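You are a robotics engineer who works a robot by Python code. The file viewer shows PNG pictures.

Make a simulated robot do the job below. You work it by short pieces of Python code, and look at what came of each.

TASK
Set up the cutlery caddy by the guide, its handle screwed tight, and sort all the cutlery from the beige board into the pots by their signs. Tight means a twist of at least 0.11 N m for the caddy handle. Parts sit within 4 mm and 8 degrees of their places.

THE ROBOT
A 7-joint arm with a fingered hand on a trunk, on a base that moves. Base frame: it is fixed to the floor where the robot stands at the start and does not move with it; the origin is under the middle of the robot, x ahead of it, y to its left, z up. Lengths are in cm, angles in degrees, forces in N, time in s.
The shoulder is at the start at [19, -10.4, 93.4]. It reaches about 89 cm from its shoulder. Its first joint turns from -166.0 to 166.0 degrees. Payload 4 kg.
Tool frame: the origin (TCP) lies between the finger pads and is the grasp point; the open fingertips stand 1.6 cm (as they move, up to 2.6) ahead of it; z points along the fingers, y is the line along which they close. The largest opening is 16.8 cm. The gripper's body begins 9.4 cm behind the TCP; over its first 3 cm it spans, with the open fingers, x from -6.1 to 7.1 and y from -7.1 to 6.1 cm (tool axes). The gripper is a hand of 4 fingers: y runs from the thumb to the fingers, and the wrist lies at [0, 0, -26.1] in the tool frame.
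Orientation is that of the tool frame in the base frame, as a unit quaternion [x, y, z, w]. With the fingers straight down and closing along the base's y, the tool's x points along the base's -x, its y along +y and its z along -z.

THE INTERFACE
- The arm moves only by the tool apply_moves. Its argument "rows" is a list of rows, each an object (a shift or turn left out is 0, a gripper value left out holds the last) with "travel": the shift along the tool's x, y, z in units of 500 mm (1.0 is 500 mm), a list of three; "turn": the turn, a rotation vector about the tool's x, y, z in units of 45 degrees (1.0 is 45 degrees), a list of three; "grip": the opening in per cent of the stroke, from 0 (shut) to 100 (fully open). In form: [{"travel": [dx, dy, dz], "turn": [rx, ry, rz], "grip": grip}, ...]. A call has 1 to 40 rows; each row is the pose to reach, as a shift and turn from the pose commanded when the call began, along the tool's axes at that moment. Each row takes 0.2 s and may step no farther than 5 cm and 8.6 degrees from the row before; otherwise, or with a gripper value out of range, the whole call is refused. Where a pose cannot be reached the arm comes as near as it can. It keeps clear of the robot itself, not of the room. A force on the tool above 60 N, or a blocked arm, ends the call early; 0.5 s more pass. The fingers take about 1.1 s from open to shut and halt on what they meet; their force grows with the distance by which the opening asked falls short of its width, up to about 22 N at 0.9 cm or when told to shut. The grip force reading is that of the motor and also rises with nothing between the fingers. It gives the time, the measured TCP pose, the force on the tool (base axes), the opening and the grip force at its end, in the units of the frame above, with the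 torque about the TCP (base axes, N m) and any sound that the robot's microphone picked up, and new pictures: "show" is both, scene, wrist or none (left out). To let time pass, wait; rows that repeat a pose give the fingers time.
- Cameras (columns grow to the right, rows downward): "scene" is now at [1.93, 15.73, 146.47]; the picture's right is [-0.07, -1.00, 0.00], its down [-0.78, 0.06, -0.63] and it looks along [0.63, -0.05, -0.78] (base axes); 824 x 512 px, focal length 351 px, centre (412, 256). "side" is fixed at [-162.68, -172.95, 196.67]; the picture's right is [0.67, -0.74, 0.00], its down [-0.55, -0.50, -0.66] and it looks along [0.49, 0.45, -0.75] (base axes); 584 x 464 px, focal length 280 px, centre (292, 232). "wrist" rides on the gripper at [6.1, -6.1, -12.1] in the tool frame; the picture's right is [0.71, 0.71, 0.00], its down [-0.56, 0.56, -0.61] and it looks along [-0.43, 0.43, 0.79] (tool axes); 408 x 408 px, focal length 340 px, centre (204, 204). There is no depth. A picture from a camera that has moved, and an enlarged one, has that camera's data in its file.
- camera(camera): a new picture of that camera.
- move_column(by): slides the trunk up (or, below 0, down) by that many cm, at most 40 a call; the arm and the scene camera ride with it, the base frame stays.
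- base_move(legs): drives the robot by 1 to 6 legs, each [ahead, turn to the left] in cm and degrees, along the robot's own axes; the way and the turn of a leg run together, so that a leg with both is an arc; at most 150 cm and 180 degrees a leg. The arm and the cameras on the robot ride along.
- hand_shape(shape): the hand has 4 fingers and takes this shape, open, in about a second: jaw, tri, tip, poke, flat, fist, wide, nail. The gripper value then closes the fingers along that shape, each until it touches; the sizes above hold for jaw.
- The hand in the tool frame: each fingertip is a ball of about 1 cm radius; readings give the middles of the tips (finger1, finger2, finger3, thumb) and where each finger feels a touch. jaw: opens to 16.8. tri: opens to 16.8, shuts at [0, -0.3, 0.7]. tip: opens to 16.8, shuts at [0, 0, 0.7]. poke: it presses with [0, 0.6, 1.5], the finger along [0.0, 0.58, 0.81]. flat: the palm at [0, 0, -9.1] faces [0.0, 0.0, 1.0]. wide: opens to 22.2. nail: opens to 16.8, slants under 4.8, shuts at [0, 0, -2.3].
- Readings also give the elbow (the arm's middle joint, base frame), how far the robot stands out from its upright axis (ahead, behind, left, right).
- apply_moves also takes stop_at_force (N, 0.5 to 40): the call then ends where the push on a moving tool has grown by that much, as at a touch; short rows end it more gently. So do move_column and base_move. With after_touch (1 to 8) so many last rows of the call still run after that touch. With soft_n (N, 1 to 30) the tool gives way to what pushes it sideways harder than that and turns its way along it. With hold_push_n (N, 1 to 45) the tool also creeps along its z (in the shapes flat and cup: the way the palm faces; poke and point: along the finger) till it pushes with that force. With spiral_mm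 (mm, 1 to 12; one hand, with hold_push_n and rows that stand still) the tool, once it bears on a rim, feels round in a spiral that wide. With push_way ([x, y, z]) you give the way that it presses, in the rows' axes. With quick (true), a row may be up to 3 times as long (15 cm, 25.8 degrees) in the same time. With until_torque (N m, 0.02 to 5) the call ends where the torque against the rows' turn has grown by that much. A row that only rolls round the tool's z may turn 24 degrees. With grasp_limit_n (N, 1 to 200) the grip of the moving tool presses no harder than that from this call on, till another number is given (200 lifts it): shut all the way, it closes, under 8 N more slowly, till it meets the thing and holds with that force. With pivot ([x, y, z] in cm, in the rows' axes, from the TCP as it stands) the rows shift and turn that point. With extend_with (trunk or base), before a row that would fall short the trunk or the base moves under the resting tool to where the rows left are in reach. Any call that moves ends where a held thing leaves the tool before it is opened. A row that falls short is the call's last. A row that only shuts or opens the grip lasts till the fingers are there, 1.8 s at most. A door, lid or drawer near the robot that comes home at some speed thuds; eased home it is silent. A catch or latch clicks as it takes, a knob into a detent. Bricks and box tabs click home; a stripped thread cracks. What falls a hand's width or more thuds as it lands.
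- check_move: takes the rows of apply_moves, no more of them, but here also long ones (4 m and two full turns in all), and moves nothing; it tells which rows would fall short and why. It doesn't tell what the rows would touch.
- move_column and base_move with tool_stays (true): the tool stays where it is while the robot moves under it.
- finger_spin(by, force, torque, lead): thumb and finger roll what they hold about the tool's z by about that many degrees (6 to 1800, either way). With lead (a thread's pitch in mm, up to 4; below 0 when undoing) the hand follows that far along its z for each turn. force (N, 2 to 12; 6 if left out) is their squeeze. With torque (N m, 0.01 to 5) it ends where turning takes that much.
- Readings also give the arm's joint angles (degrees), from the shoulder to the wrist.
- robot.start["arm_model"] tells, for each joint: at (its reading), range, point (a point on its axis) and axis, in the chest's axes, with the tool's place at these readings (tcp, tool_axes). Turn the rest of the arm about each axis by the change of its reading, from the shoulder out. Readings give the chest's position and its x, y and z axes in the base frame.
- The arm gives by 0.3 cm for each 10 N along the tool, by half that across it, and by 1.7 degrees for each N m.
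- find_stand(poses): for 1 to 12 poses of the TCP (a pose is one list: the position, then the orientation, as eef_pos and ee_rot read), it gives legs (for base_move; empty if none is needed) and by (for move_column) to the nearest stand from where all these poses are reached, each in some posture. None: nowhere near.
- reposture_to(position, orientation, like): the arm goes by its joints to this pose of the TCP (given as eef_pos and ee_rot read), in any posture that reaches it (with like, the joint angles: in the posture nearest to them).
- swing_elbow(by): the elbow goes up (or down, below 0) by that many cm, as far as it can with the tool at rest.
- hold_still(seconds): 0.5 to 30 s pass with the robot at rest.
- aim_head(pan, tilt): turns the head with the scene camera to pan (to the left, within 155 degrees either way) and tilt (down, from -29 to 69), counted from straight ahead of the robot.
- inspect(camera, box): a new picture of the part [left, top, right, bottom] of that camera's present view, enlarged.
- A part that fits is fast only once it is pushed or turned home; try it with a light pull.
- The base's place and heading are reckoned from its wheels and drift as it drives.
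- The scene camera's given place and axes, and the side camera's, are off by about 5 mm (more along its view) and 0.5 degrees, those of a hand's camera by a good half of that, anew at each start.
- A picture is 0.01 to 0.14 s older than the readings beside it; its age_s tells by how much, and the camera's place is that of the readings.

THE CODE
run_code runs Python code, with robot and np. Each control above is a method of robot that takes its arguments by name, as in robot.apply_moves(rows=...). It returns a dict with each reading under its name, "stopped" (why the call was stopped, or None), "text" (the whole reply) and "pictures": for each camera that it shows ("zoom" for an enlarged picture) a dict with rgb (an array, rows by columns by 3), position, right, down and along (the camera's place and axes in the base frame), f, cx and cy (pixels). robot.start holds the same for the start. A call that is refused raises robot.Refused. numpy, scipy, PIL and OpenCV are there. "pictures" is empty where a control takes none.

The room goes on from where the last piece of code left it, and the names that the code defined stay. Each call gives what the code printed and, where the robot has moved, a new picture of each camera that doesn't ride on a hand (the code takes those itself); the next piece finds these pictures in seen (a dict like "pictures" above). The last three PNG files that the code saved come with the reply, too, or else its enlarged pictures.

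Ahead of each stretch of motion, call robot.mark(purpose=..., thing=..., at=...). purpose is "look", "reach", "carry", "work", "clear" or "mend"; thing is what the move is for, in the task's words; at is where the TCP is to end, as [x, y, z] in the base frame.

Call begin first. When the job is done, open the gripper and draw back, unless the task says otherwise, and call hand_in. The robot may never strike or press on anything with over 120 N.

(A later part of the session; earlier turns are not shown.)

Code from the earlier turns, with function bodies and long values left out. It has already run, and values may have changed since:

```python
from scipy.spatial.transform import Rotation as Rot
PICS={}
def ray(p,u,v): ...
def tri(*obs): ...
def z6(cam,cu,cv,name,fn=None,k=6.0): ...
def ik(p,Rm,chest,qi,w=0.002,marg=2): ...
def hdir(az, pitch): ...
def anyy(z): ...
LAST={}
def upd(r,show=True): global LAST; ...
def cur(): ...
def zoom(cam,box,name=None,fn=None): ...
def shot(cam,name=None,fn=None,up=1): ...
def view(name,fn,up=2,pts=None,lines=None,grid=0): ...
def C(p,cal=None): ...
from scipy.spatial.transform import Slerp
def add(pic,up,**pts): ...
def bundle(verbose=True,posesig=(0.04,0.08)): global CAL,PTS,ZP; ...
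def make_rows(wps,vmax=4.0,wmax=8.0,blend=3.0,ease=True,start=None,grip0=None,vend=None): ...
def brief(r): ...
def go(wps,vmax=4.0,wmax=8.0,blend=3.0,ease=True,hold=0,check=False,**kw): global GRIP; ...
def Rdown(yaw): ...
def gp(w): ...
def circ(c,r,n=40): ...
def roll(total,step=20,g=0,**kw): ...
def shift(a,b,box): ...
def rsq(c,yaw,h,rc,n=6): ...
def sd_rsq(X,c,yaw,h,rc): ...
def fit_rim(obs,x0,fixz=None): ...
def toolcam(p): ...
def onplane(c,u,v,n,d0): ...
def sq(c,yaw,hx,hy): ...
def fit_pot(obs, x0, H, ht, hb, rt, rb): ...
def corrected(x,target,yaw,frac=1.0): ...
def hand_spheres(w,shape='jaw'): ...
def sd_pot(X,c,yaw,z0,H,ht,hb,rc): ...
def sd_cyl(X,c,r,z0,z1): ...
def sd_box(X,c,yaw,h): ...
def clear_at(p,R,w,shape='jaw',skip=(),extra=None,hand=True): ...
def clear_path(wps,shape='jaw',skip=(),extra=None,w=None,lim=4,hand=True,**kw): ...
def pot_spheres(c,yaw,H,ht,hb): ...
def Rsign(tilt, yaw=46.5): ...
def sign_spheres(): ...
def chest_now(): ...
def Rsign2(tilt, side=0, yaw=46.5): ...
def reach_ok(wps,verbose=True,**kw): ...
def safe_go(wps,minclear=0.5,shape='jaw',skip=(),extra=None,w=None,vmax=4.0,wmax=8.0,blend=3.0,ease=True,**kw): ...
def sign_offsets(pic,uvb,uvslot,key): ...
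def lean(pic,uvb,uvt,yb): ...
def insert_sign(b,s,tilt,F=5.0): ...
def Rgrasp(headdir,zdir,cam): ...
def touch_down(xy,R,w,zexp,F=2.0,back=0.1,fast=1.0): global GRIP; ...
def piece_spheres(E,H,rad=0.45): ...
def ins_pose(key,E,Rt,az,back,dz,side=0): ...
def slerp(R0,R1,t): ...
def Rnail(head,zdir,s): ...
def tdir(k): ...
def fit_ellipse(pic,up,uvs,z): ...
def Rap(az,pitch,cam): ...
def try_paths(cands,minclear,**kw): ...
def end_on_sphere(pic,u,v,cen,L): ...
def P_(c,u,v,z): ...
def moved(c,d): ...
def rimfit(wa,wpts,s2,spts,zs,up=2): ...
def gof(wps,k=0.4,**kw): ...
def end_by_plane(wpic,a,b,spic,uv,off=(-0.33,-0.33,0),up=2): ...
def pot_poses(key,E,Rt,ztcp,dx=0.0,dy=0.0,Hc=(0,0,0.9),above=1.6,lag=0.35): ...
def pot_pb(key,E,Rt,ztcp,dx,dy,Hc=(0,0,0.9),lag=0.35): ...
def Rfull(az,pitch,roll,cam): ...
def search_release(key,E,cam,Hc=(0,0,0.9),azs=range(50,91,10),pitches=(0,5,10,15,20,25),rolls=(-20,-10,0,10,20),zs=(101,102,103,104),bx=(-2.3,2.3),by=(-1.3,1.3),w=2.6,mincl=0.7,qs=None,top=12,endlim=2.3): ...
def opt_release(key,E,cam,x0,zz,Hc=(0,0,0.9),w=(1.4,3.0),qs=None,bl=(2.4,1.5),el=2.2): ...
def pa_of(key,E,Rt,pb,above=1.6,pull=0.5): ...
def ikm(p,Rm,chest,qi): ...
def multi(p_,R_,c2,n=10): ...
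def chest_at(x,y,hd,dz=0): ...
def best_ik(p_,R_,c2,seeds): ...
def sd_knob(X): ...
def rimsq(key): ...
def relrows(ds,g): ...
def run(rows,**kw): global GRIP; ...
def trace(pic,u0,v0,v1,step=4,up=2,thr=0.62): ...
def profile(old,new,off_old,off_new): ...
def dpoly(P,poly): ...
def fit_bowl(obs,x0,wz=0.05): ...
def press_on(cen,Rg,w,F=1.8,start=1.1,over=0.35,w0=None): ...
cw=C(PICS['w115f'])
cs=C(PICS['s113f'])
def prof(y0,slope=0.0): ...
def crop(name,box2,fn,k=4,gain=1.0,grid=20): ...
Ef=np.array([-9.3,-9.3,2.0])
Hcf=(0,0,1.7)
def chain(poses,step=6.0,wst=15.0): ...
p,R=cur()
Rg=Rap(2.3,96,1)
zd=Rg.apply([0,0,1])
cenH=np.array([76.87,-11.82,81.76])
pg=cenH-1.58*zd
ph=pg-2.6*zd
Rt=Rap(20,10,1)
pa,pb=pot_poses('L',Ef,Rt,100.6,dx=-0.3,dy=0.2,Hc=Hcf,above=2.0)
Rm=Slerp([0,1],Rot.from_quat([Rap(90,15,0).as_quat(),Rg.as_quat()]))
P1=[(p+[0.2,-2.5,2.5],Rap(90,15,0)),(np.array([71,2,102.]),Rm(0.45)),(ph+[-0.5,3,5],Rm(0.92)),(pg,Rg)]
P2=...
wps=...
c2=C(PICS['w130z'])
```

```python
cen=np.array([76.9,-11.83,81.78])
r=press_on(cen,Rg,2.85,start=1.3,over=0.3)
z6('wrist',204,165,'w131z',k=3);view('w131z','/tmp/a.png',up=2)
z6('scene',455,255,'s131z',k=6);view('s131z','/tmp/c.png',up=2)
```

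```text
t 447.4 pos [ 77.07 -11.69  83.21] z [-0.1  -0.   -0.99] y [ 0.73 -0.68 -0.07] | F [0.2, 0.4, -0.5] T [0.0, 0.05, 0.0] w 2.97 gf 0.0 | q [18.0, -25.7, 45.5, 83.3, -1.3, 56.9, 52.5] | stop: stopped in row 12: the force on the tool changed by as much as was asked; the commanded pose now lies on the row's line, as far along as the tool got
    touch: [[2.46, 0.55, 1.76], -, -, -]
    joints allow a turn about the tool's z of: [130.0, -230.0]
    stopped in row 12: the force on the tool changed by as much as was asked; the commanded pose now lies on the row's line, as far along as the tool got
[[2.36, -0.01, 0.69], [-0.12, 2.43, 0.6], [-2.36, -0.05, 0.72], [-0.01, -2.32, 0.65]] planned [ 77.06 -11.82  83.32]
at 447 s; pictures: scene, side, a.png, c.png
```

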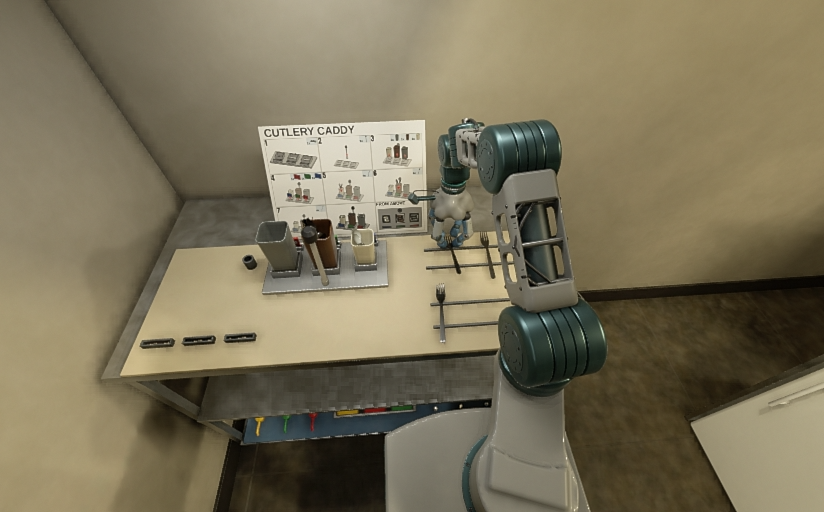

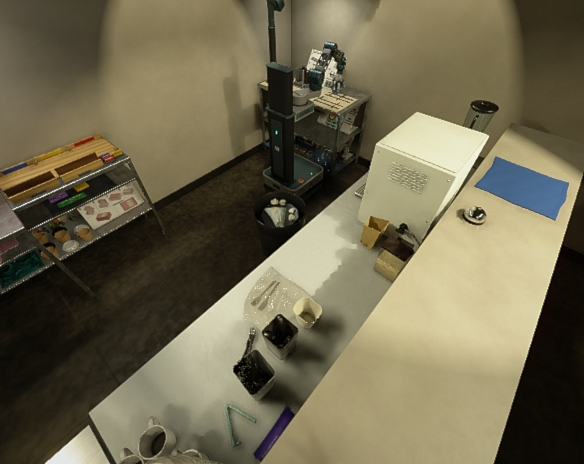

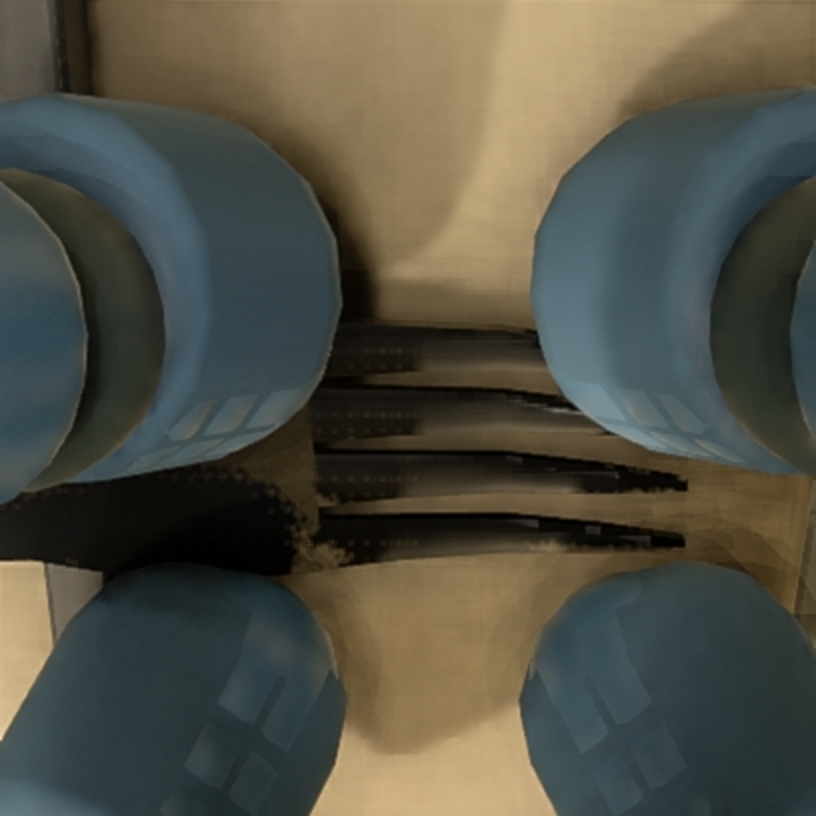

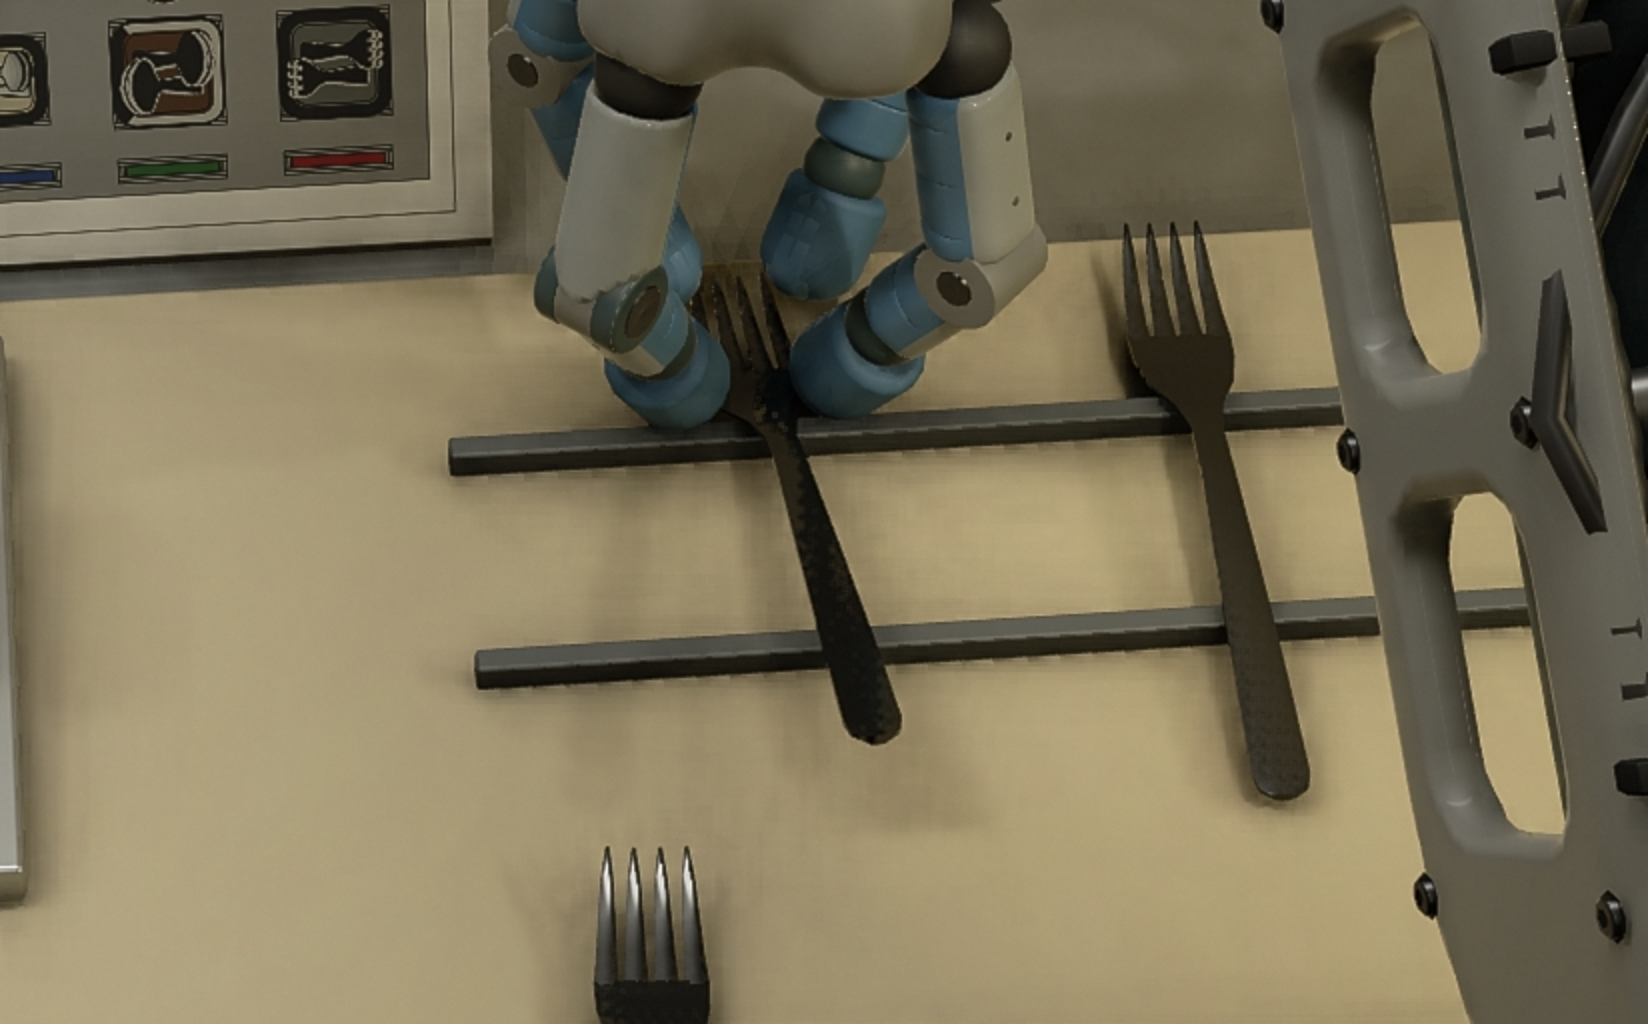

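```python
p,R=cur();c2=C(PICS['w131z']);c3=C(PICS['s131z'])
T=lambda X:R.inv().apply(X-p)
def diag(X):
    t=T(X);return np.array([(t[0]+t[1])*.7071,(t[0]-t[1])*.7071,t[2]]).round(2)
for nm,a,b in[('tip3',(688,485),(738,280)),('tip4',(686,541),(762,277)),('gap34 root',(320,510),(779,370)),('gap23 root',(315,447),(755,372))]:
    X,e=tri((c2,a[0]/2,a[1]/2),(c3,b[0]/2,b[1]/2));print(nm,X.round(2),e,diag(X))
print('touch',(p+R.apply(LAST['touch'][0])).round(2))
sol,D=end_on_sphere('s131z',874/2,742/2,np.array([76.1,-11.85,81.7]),12.85);print(sol[0].round(2),diag(sol[0]))
crop('s131z',(620,220,900,480),'/tmp/a.png',k=4,gain=2.0)
```

```text
tip3 [ 79.2  -11.8   81.42] [0.05, 0.05] [ 2.29 -0.21  1.56]
tip4 [ 79.26 -12.36  81.42] [0.03, 0.03] [ 2.33 -0.77  1.56]
gap34 root [ 76.3  -12.38  81.5 ] [0.0, 0.0] [-0.63 -0.65  1.78]
gap23 root [ 76.25 -11.8   81.49] [0.02, 0.02] [-0.65 -0.08  1.79]
touch [ 78.95 -10.25  81.25]
[ 63.6  -12.53  84.59] [-13.57  -0.26  -0.  ]
at 447 s; pictures: a.png
```

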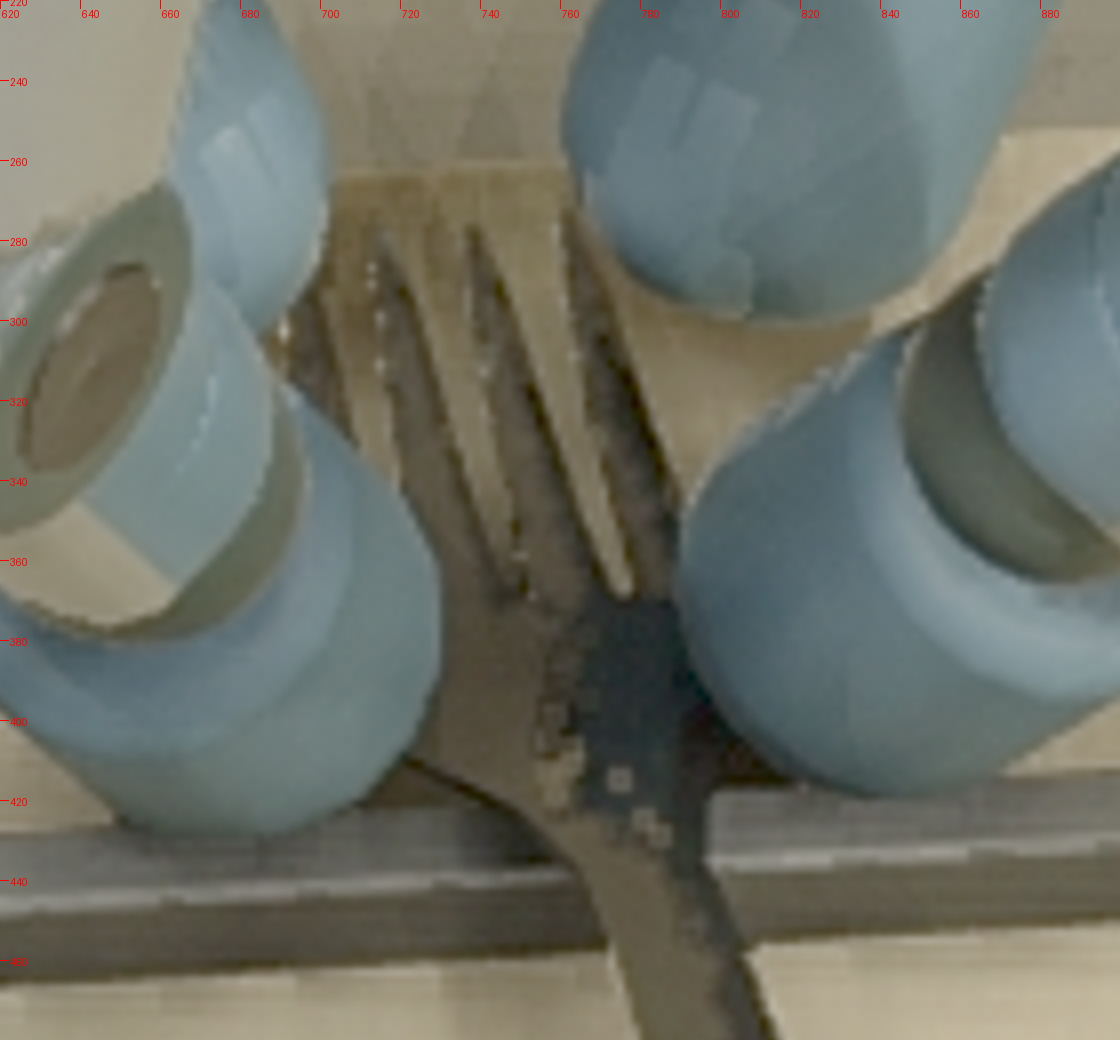

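```python
print('rail far edge now',P_(c2,56,40,81.95).round(2),'near edge',P_(c2,47,600,81.95).round(2))
cA=C(PICS['w130z']);print('before',P_(cA,148,120,81.95).round(2),P_(cA,132,600,81.95).round(2))
print('scene rail',P_(c3,500,457,81.95).round(2),P_(cs,225,454,81.95).round(2), P_(c3,449,440,81.95).round(2),P_(cs,174,437,81.95).round(2))
for nm,a in[('tip3',(688,485)),('tip4',(686,541)),('gap34 root',(320,510)),('gap23 root',(315,447)),('near edge',(420,325)),('far edge',(420,556)),('far neck',(20,560))]:
    o,d=ray(c2,a[0]/2,a[1]/2);ot=T(o);dt=R.inv().apply(d)
    print(nm,[diag(p+R.apply(ot+dt*(zz-ot[2])/dt[2])).tolist() for zz in(1.3,1.55,1.8)])
```

```text
rail far edge now [74.47 -8.4  81.95] near edge [ 74.09 -13.22  81.95]
before [74.43 -9.47 81.95] [ 74.07 -14.18  81.95]
scene rail [73.66 -5.77 81.95] [73.66 -5.78 81.95] [74.21 -4.67 81.95] [74.21 -4.68 81.95]
tip3 [[2.27, -0.09, 1.3], [2.31, -0.25, 1.55], [2.35, -0.42, 1.8]]
tip4 [[2.3, -0.62, 1.3], [2.34, -0.79, 1.55], [2.38, -0.97, 1.8]]
gap34 root [[-0.6, -0.33, 1.3], [-0.61, -0.5, 1.55], [-0.63, -0.67, 1.8]]
gap23 root [[-0.63, 0.26, 1.3], [-0.64, 0.1, 1.55], [-0.65, -0.06, 1.8]]
near edge [[0.17, 1.32, 1.3], [0.18, 1.18, 1.55], [0.18, 1.04, 1.8]]
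far edge [[0.19, -0.77, 1.3], [0.19, -0.95, 1.55], [0.19, -1.12, 1.8]]
far neck [[-3.01, -0.81, 1.3], [-3.07, -0.99, 1.55], [-3.13, -1.17, 1.8]]
at 447 s; pictures: none, as the robot has not moved
```

```python
r=run(relrows([[0,0,.03],[0,0,.06],[0,0,.08]]+[[0,0,.08]]*3,0),grasp_limit_n=3.0)
z6('wrist',204,165,'w132z',k=3);view('w132z','/tmp/a.png',up=2)
z6('scene',455,255,'s132z',k=6);view('s132z','/tmp/c.png',up=2)
```

```text
t 448.9 pos [ 77.08 -11.68  83.25] z [-0.1  -0.   -0.99] y [ 0.73 -0.68 -0.07] | F [0.1, 0.0, 0.1] T [-0.03, 0.0, -0.03] w 1.7 gf 2.9 | q [17.9, -25.7, 45.4, 83.2, -1.3, 57.0, 52.5] | stop: None
    mean force: [-0.09, 0.13, 0.49]
    touch: [[1.84, 0.51, 1.88], [0.59, 1.9, 1.7], [-1.98, -0.35, 1.65], [-0.47, -2.0, 1.71]]
    joints allow a turn about the tool's z of: [130.0, -230.0]
[[1.74, 0.0, 0.67], [0.02, 1.8, 0.75], [-1.99, -0.11, 0.74], [0.0, -1.86, 0.75]]
at 449 s; pictures: scene, side, a.png, c.png
```

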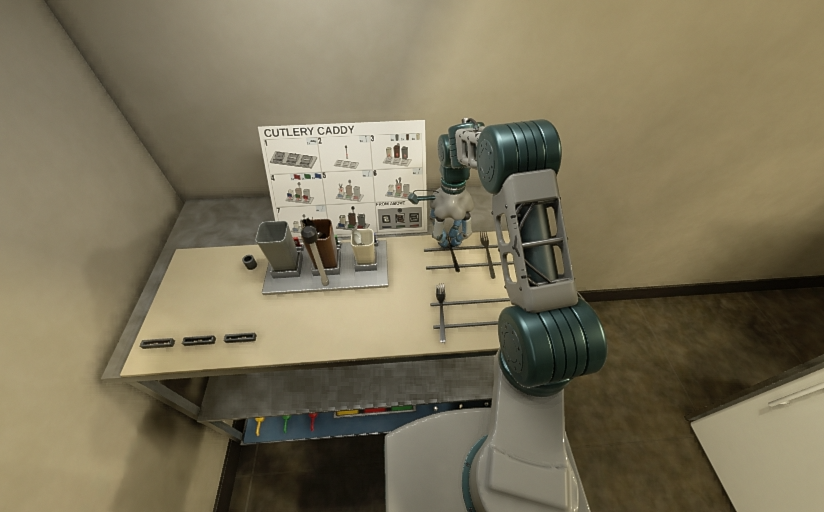

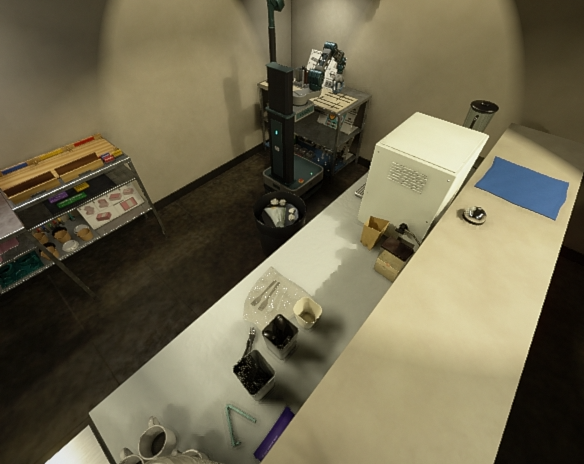

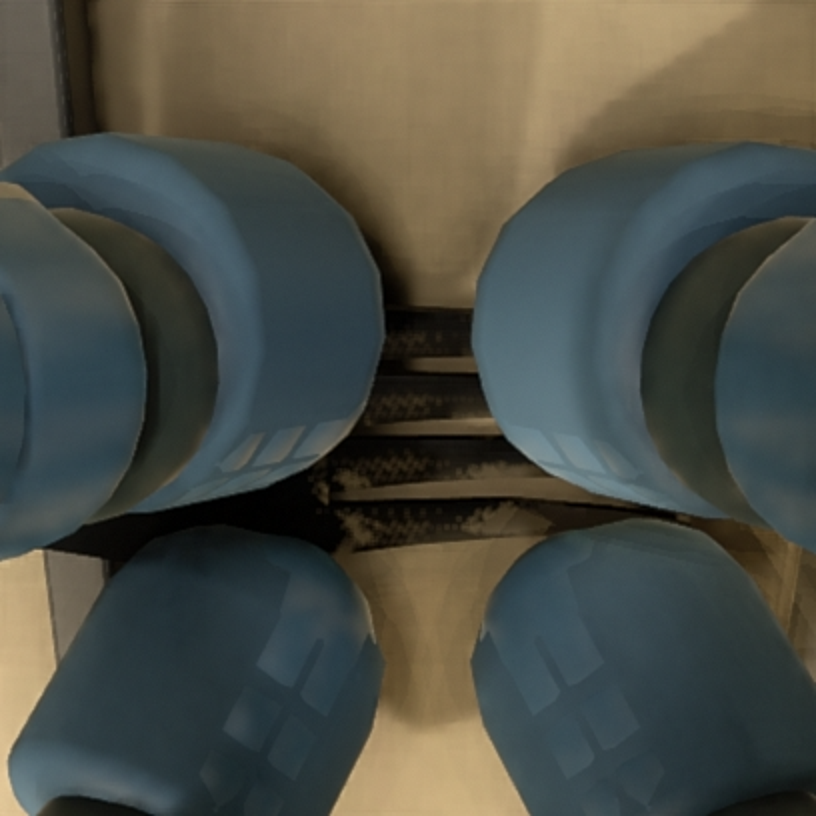

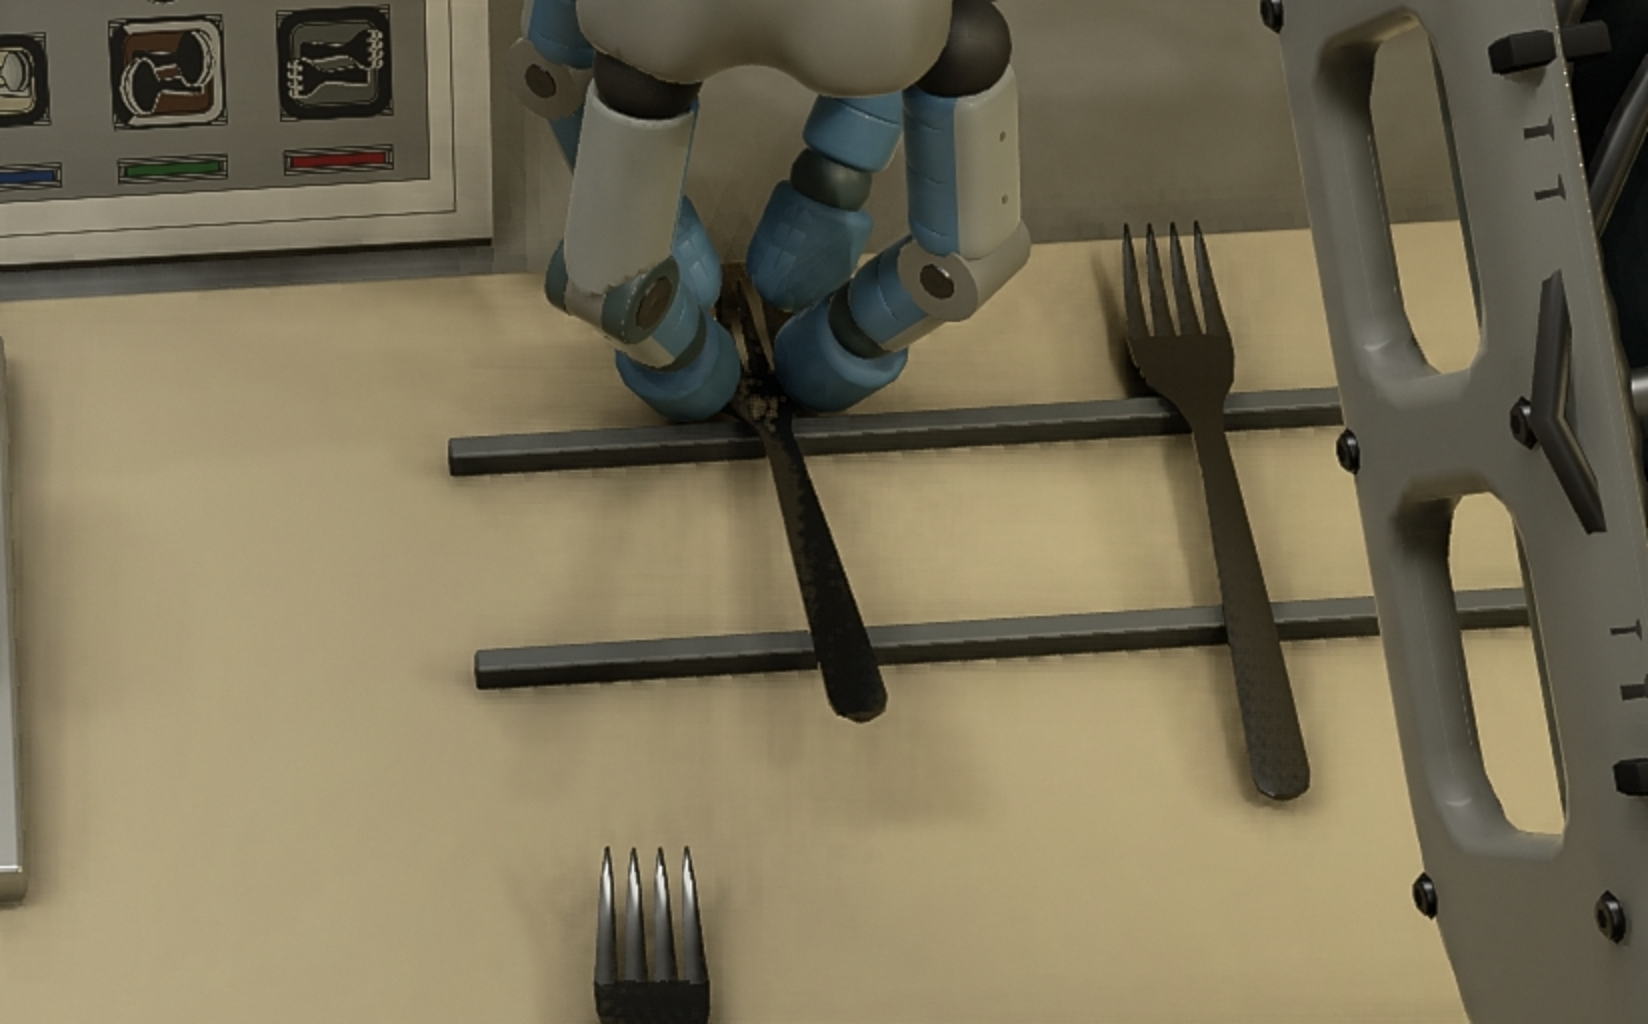

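```python
robot.mark(purpose='carry',thing='fork',at=pb.tolist())
r=run(relrows([[0,0,0.0],[0,0,0.1],[0,0,0.3],[0,0,0.6],[0,0,1.1],[0,0,1.7]],0),grasp_limit_n=5)
z6('wrist',204,165,'w133z',k=3);view('w133z','/tmp/a.png',up=2)
z6('scene',455,255,'s133z',k=6);view('s133z','/tmp/c.png',up=2)
```

```text
t 450.5 pos [ 77.19 -11.76  85.03] z [-0.1  -0.   -0.99] y [ 0.73 -0.68 -0.07] | F [-0.4, -0.7, -0.5] T [-0.01, 0.0, -0.02] w 1.78 gf 5.3 | q [17.8, -25.4, 43.4, 83.1, -1.3, 59.2, 52.5] | stop: None
    touch: [[1.79, 0.57, 1.83], [0.63, 1.87, 1.7], [-2.02, -0.34, 1.65], [-0.48, -2.01, 1.57]]
    joints allow a turn about the tool's z of: [130.0, -230.0]
[[1.74, 0.0, 0.67], [0.02, 1.8, 0.75], [-1.99, -0.11, 0.74], [0.0, -1.86, 0.75]]
at 450 s; pictures: scene, side, a.png, c.png
```

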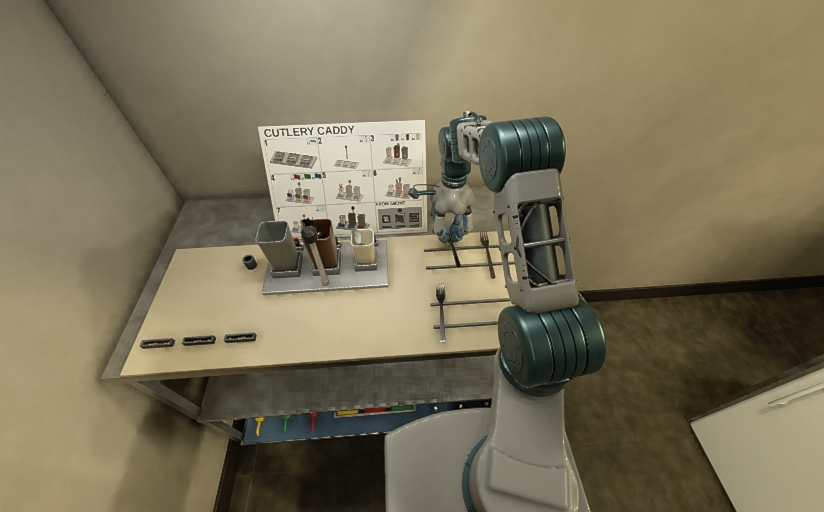

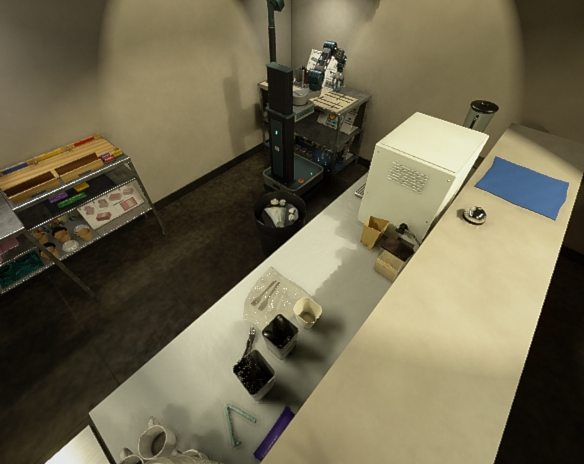

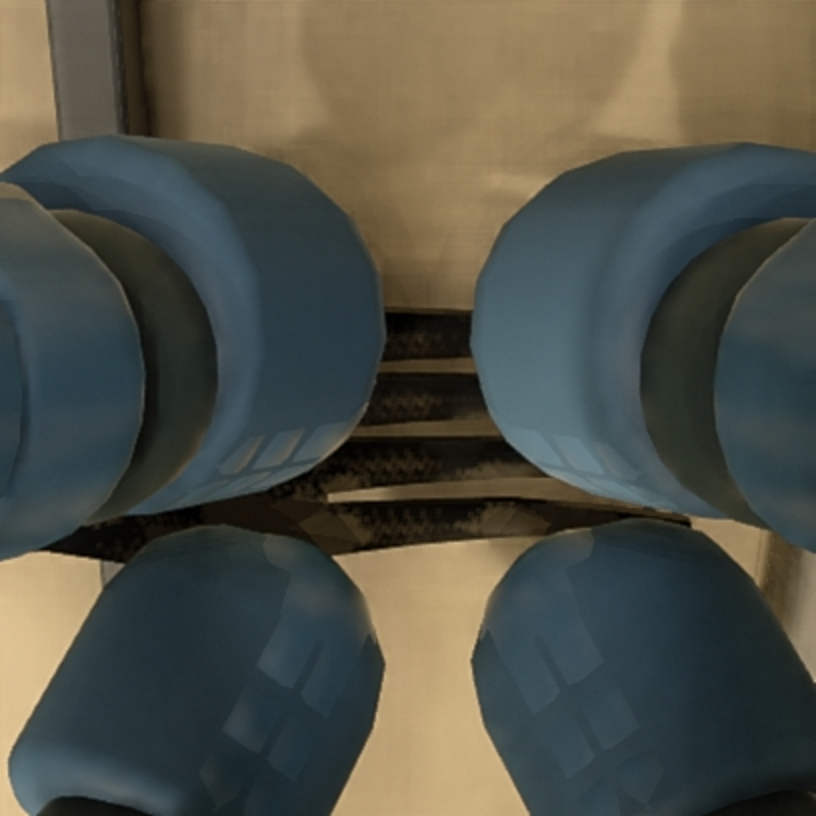

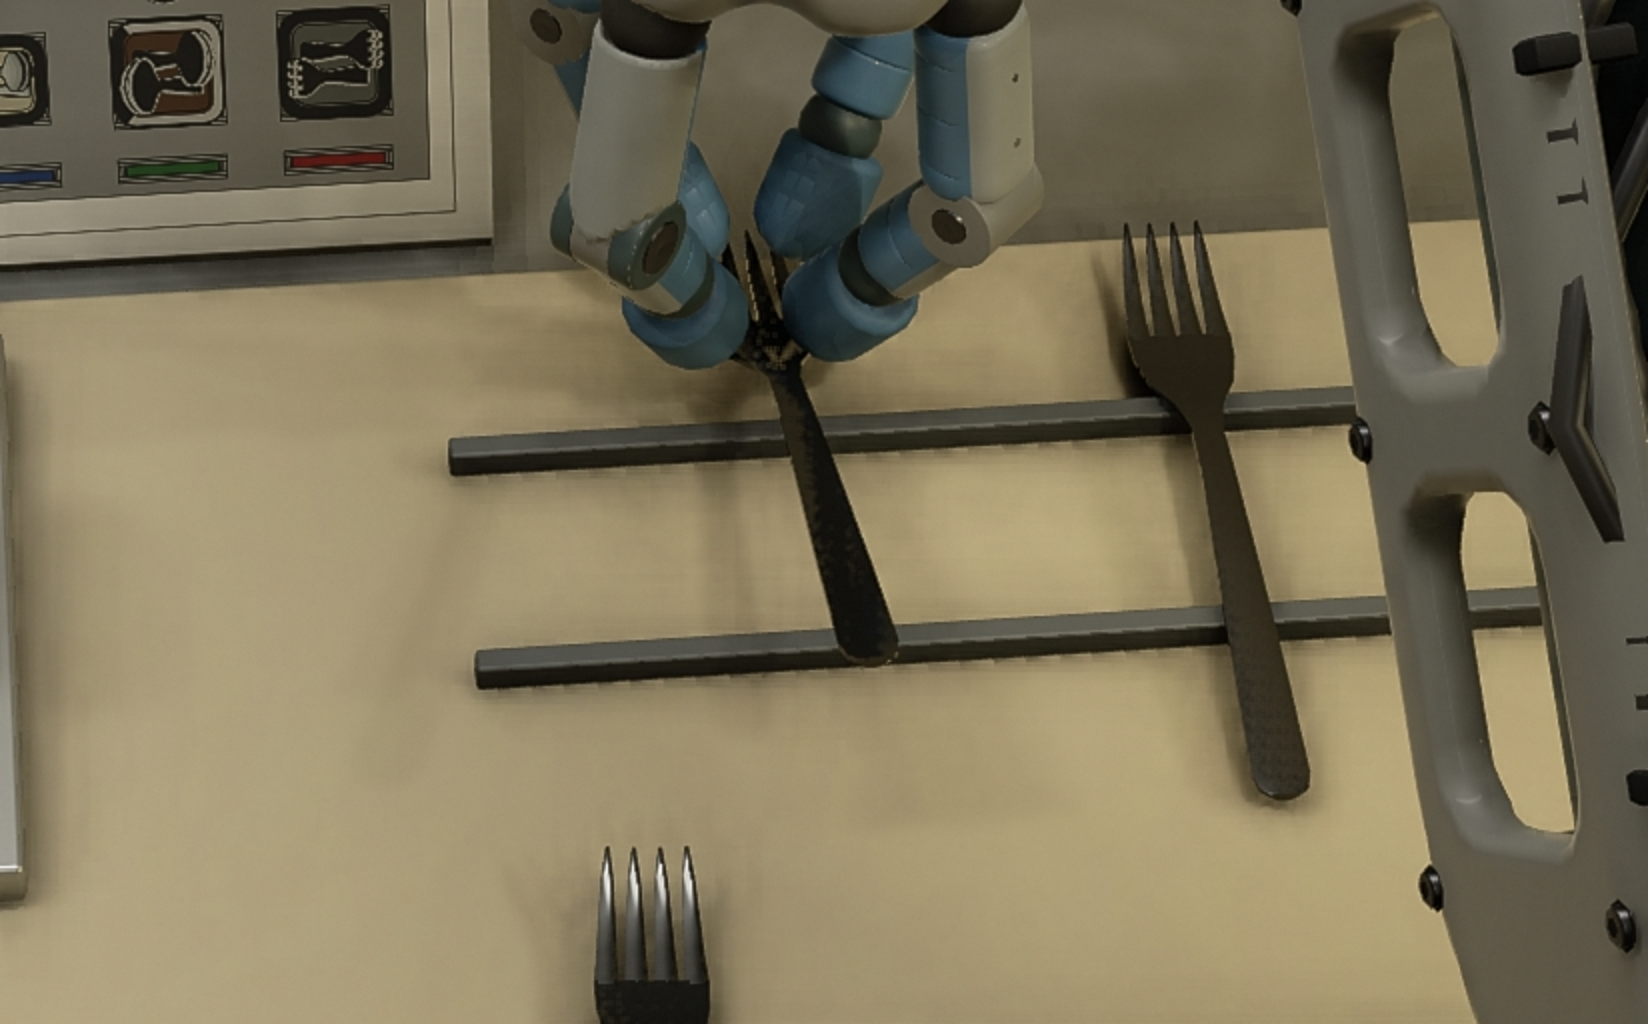

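```python
p,R=cur();root=np.array([-0.42,-0.42,1.75])
sol,D=end_on_sphere('s133z',873/2,663/2,p+R.apply(root),12.85);E=R.inv().apply(sol[0]-p);print(E.round(2))
ch=chest_now()
for az,pitch,zz in[(20,10,100.6),(20,5,100.8),(15,5,100.6),(15,2,100.8),(12,0,101),(18,0,101)]:
    Rt=Rap(az,pitch,1)
    pa,pb=pot_poses('L',E,Rt,zz,dx=-0.3,dy=0.2,Hc=Hcf,above=2.0)
    for nm,pp in(('pa',pa),('pb',pb)):
        q,er=ik(pp,Rt,ch,np.array([39,-121,63,64,63,-7,78],float),marg=2)
        print('  ',az,pitch,nm,q.round().astype(int),round(er,2),{k:round(v,1) for k,v in clear_at(pp,Rt,3.2).items() if v<2.5})
print([(j['range']) for j in robot.start['arm_model']['joints']] if 'joints' in robot.start['arm_model'] else robot.start['arm_model'])
```

```text
[-9.39 -9.38 -0.32]
tilt 18.6 end at release [-2.  -0.4 87.6] pa [ 71.6  31.8 110.8] pb [ 69.9  31.2 100.6]
   20 10 pa [  33 -112   53   58   58   -1   64] 0.0 {}
   20 10 pb [  36 -116   64   61   61   -7   76] 0.0 {'rod': 2.2, 'knob': 0.8, 'brown': 1.0, 'grey': 0.8, 'spoons': 1.4}
tilt 13.6 end at release [-1.5 -0.2 87.6] pa [ 70.6  31.4 111. ] pb [ 69.3  31.  100.8]
   20 5 pa [  35 -115   55   60   62   -7   67] 0.0 {}
   20 5 pb [  36 -118   67   60   65  -12   79] 0.0 {'rod': 2.3, 'knob': 0.8, 'brown': 0.9, 'grey': 0.8, 'spoons': 1.5}
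tilt 13.6 end at release [-1.6 -0.1 87.4] pa [ 70.6  31.3 111. ] pb [ 69.3  31.  100.6]
   15 5 pa [  29 -111   58   56   69   -4   67] 0.0 {}
   15 5 pb [  30 -114   70   56   71   -7   79] 0.0 {'knob': 1.8, 'brown': 1.2, 'grey': 0.5, 'spoons': 2.0}
tilt 10.6 end at release [-1.3 -0.1 87.5] pa [ 69.9  31.1 111. ] pb [ 69.   30.9 100.8]
   15 2 pa [  29 -113   59   56   71   -7   69] 0.0 {}
   15 2 pb [  29 -114   72   55   74  -10   81] 0.0 {'knob': 2.1, 'brown': 1.2, 'grey': 0.6, 'spoons': 2.1}
tilt 8.6 end at release [-1.1  0.  87.7] pa [ 69.5  31.  111.1] pb [ 68.7  30.8 101. ]
   12 0 pa [  25 -111   62   54   76   -7   70] 0.0 {}
   12 0 pb [  25 -111   75   53   79   -9   81] 0.0 {'brown': 1.5, 'grey': 0.7, 'spoons': 2.4}
tilt 8.6 end at release [-1.1 -0.  87.7] pa [ 69.5  31.  111.1] pb [ 68.7  30.8 101. ]
   18 0 pa [  34 -117   59   59   68  -11   71] 0.0 {}
   18 0 pb [  34 -117   72   57   72  -14   82] 0.0 {'knob': 1.7, 'brown': 1.0, 'grey': 0.7, 'spoons': 1.8}
{'at': [38.71, -72.94, -13.72, 103.72, -23.86, 90.0, -31.91], 'range': [[-164.0, 164.0], [-135.0, 135.0], [-84.0, 118.0], [2.0, 147.0], [-84.0, 84.0], [-115.0, 115.0], [-172.0, 172.0]], 'point': [[6.0, 0.0, -15.97], [18.95, -10.38, -7.97], [18.95, -10.38, 0.01], [16.7, -11.92, 26.34], [34.18, -0.02, 29.93], [38.14, 6.34, 29.93], [38.14, 6.34, 22.93]], 'axis': [[0.0, 0.0, -1.0], [0.0, 0.0, -1.0], [-0.5626, 0.8268, 0.0], [-0.5626, 0.8268, 0.0], [0.0, 0.0, -1.0], [-0.8489, 0.5285, 0.0], [0.0, 0.0, -1.0]], 'slides': [False, False, False, False, False, False, False], 'tcp': [38.14, 6.34, 3.85], 'tool_axes': [[-1.0, 0.0, 0.0], [0.0, 1.0, 0.0], [0.0, 0.0, -1.0]]}
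at 450 s; pictures: none, as the robot has not moved
```

```python
Rt=Rap(15,6,1)
pa,pb=pot_poses('L',E,Rt,101.0,dx=-0.2,dy=0.3,Hc=Hcf,above=2.0)
ex=piece_spheres(E,np.array(Hcf,float));g=0
wps=[(p+[-0.3,0.3,3],R,g,1.5),(np.array([74,-4,99.]),Rap(12,70,1),g,3.0),(np.array([74,10,111.5]),Rap(20,33,1),g,3.0),(np.array([73,23,114.]),Rap(18,12,1),g,2.6),(pa+[0.2,-1,1],Rt,g,2.2),(pa,Rt,g,1.0)]
print(reach_ok(wps+[(pb,Rt,0,3)],wmax=6.5),clear_path(wps,extra=ex,w=1.8,wmax=6.5))
```

```text
tilt 14.6 end at release [-1.5 -0.1 87.8] pa [ 70.9  31.5 111. ] pb [ 69.6  31.1 101. ]
24 rows; clearances: {'table': (1.5, 0), 'guide': (2.5, 0), 'knob': (3.7, 17), 'grey': (1.9, 23), 'spoons': (2.2, 19)}
True 1.5
at 450 s; pictures: scene, side
```

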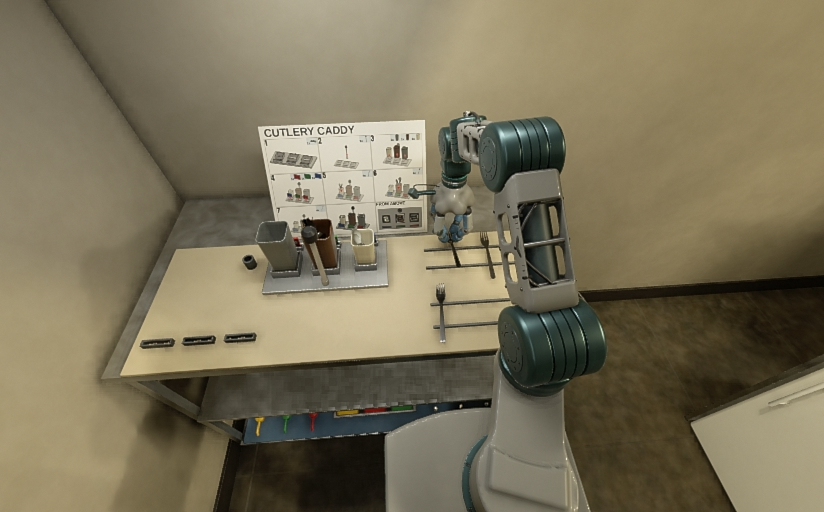

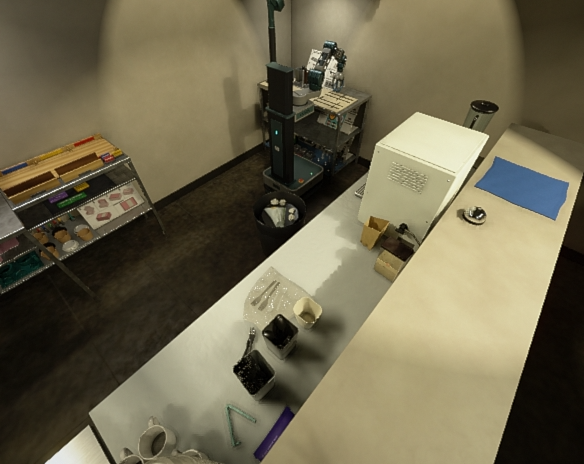

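```python
r=go(wps,wmax=6.5)
z6('scene',275,205,'s134z',k=4);p,R=cur()
view('s134z','/tmp/a.png',up=2,pts=[p+R.apply(E),p+R.apply(Hcf)])
shot('wrist','w134','/tmp/b.png',up=2)
```

```text
t 455.7 pos [ 70.69  31.48 110.98] z [ 0.96  0.26 -0.1 ] y [ 0.25 -0.66  0.7 ] | F [-0.8, -0.1, -0.7] T [0.01, 0.01, 0.0] w 1.77 gf 4.7 | q [-25.3, -54.2, 28.0, 113.4, 69.8, -14.6, 92.5] | stop: None
    touch: [[1.85, 0.64, 1.79], [0.53, 1.93, 1.76], [-2.04, -0.41, 1.7], [-0.41, -1.87, 1.69]]
    joints allow a turn about the tool's z of: [80.0, -260.0]
at 456 s; pictures: scene, side, a.png, b.png
```

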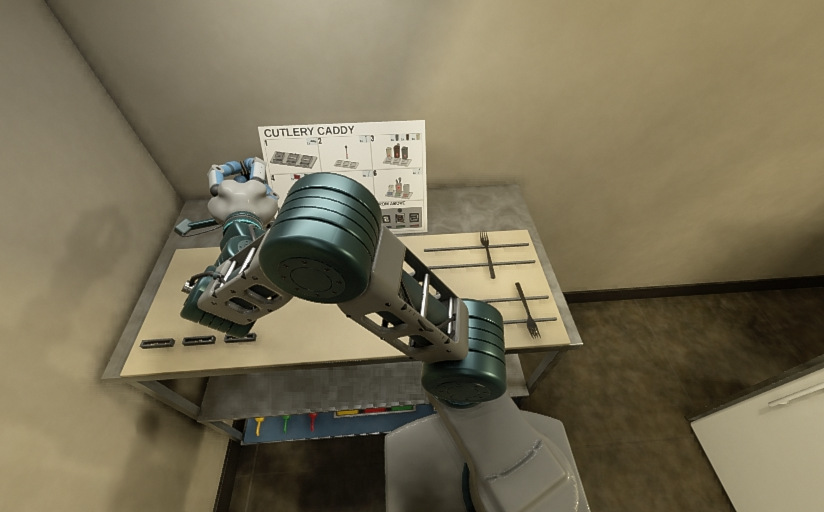

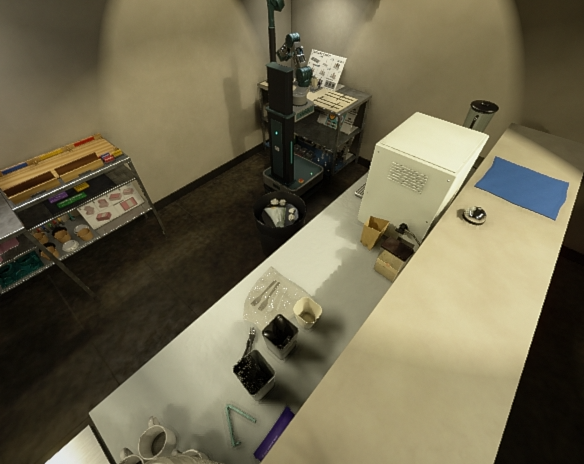

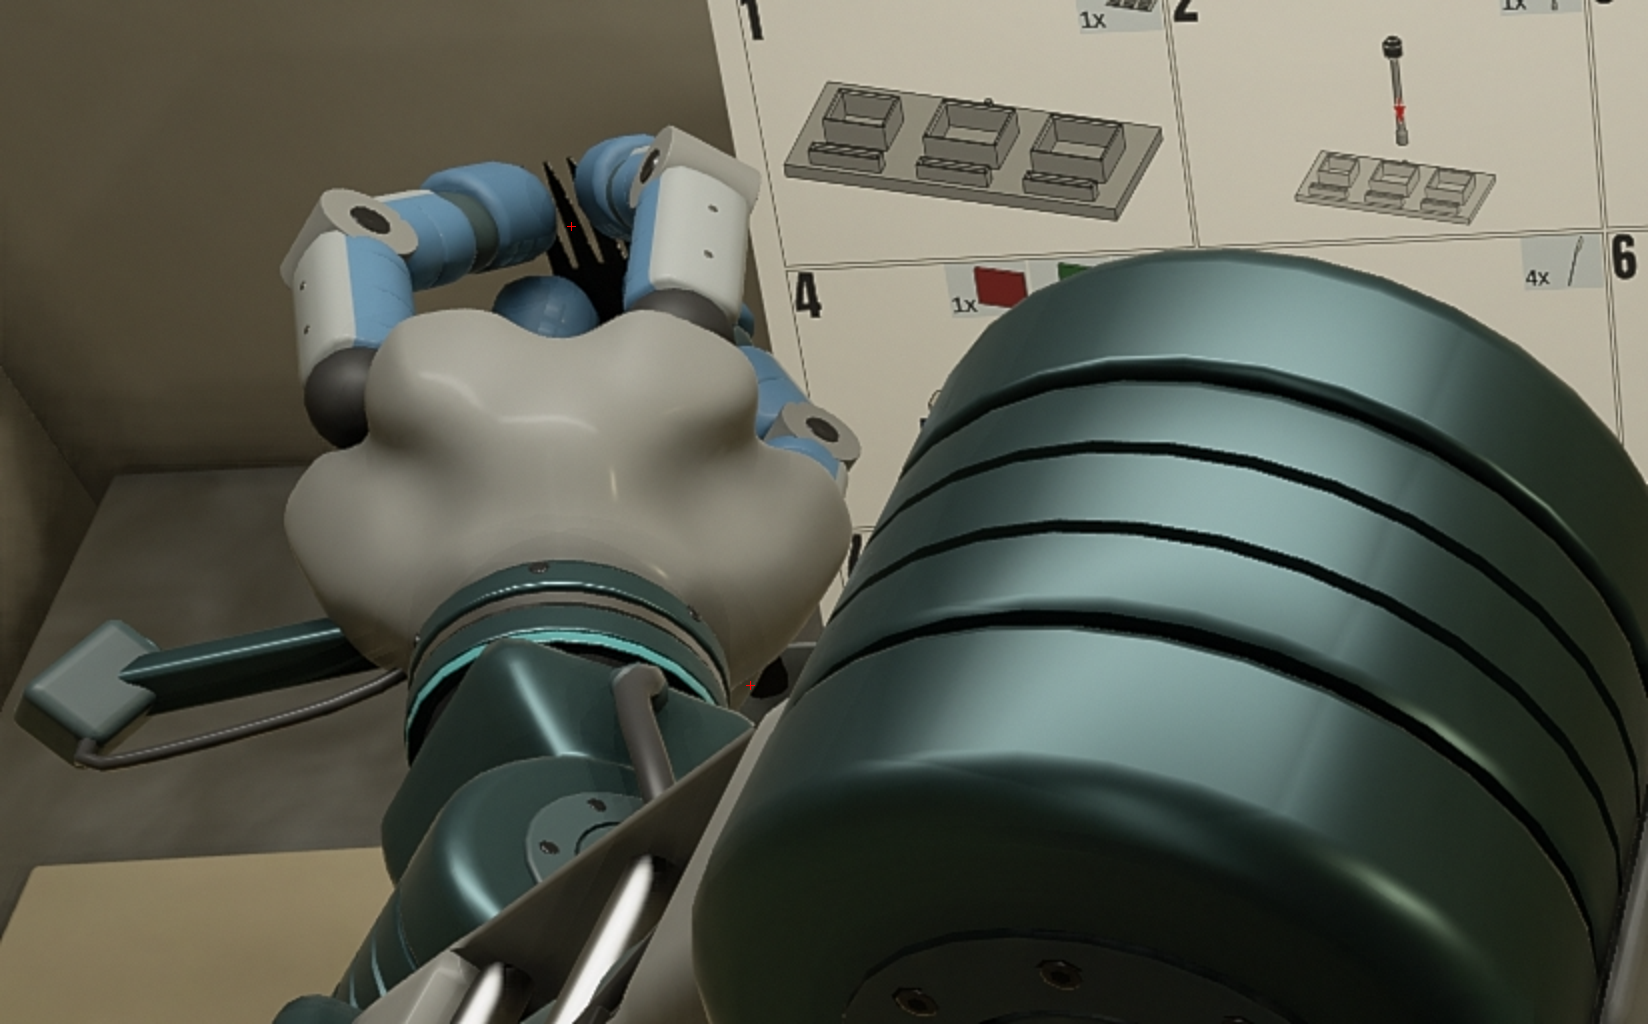

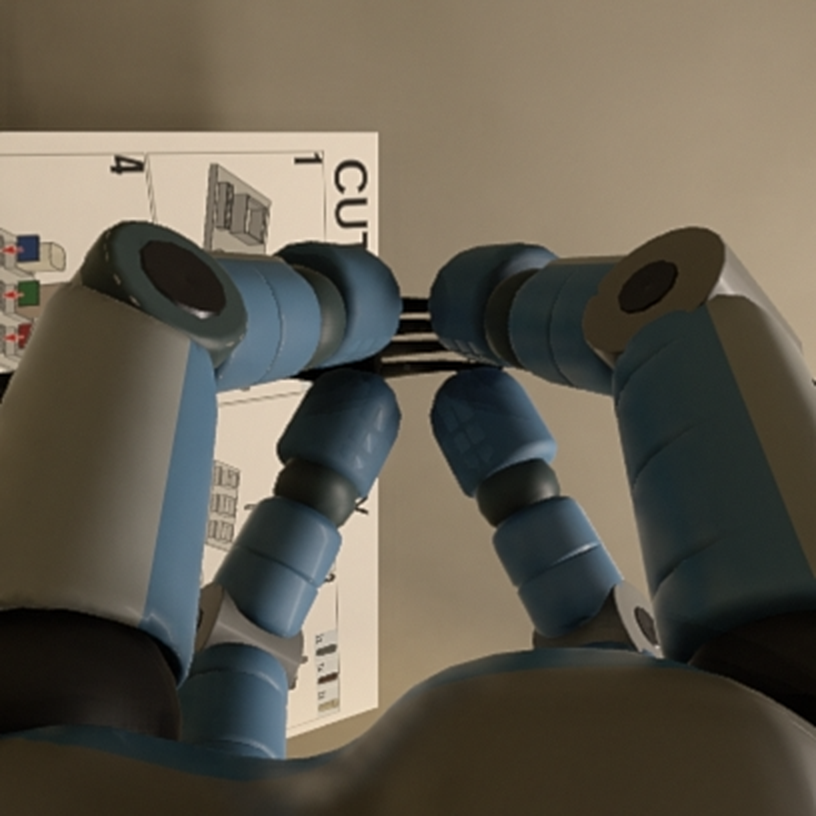

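```python
wps=[(pb+[0,0.1,0],Rt,0,1.2)]
if reach_ok(wps):
    r=go(wps,stop_at_force=2.5)
    if r['stopped'] is None:
        robot.mark(purpose='clear',thing='fork',at=(pb+[-0.5,0,0.7]).tolist())
        r=run(relrows([[0,0,0.1],[-0.15,-0.02,0.3],[-0.35,-0.05,0.5],[-0.5,-0.08,0.7]],gp(3.9)))
z6('scene',275,225,'s135z',k=4);view('s135z','/tmp/a.png',up=2)
shot('wrist','w135','/tmp/c.png',up=2)
```

```text
t 460.2 pos [ 69.7   31.22 100.88] z [ 0.96  0.26 -0.1 ] y [ 0.25 -0.66  0.7 ] | F [-0.4, -0.1, -0.3] T [0.01, 0.02, 0.0] w 1.77 gf 5.2 | q [-25.7, -56.0, 46.2, 114.6, 76.6, -18.5, 112.5] | stop: None
    touch: [[1.78, 0.47, 1.72], [0.58, 1.9, 1.72], [-2.05, -0.35, 1.68], [-0.33, -2.02, 1.59]]
    joints allow a turn about the tool's z of: [120.0, -280.0]
t 461.9 pos [ 69.13  31.3  101.57] z [ 0.96  0.26 -0.1 ] y [ 0.25 -0.66  0.7 ] | F [0.3, 0.3, -0.1] T [-0.01, 0.0, 0.0] w 4.05 gf 0.0 | q [-25.8, -56.6, 44.6, 115.7, 76.7, -17.7, 112.1] | stop: None
    joints allow a turn about the tool's z of: [120.0, -280.0]
[[2.91, -0.04, 0.57], [0.0, 2.87, 0.69], [-2.89, -0.03, 0.62], [-0.05, -2.86, 0.7]]
at 462 s; pictures: scene, side, a.png, c.png
```

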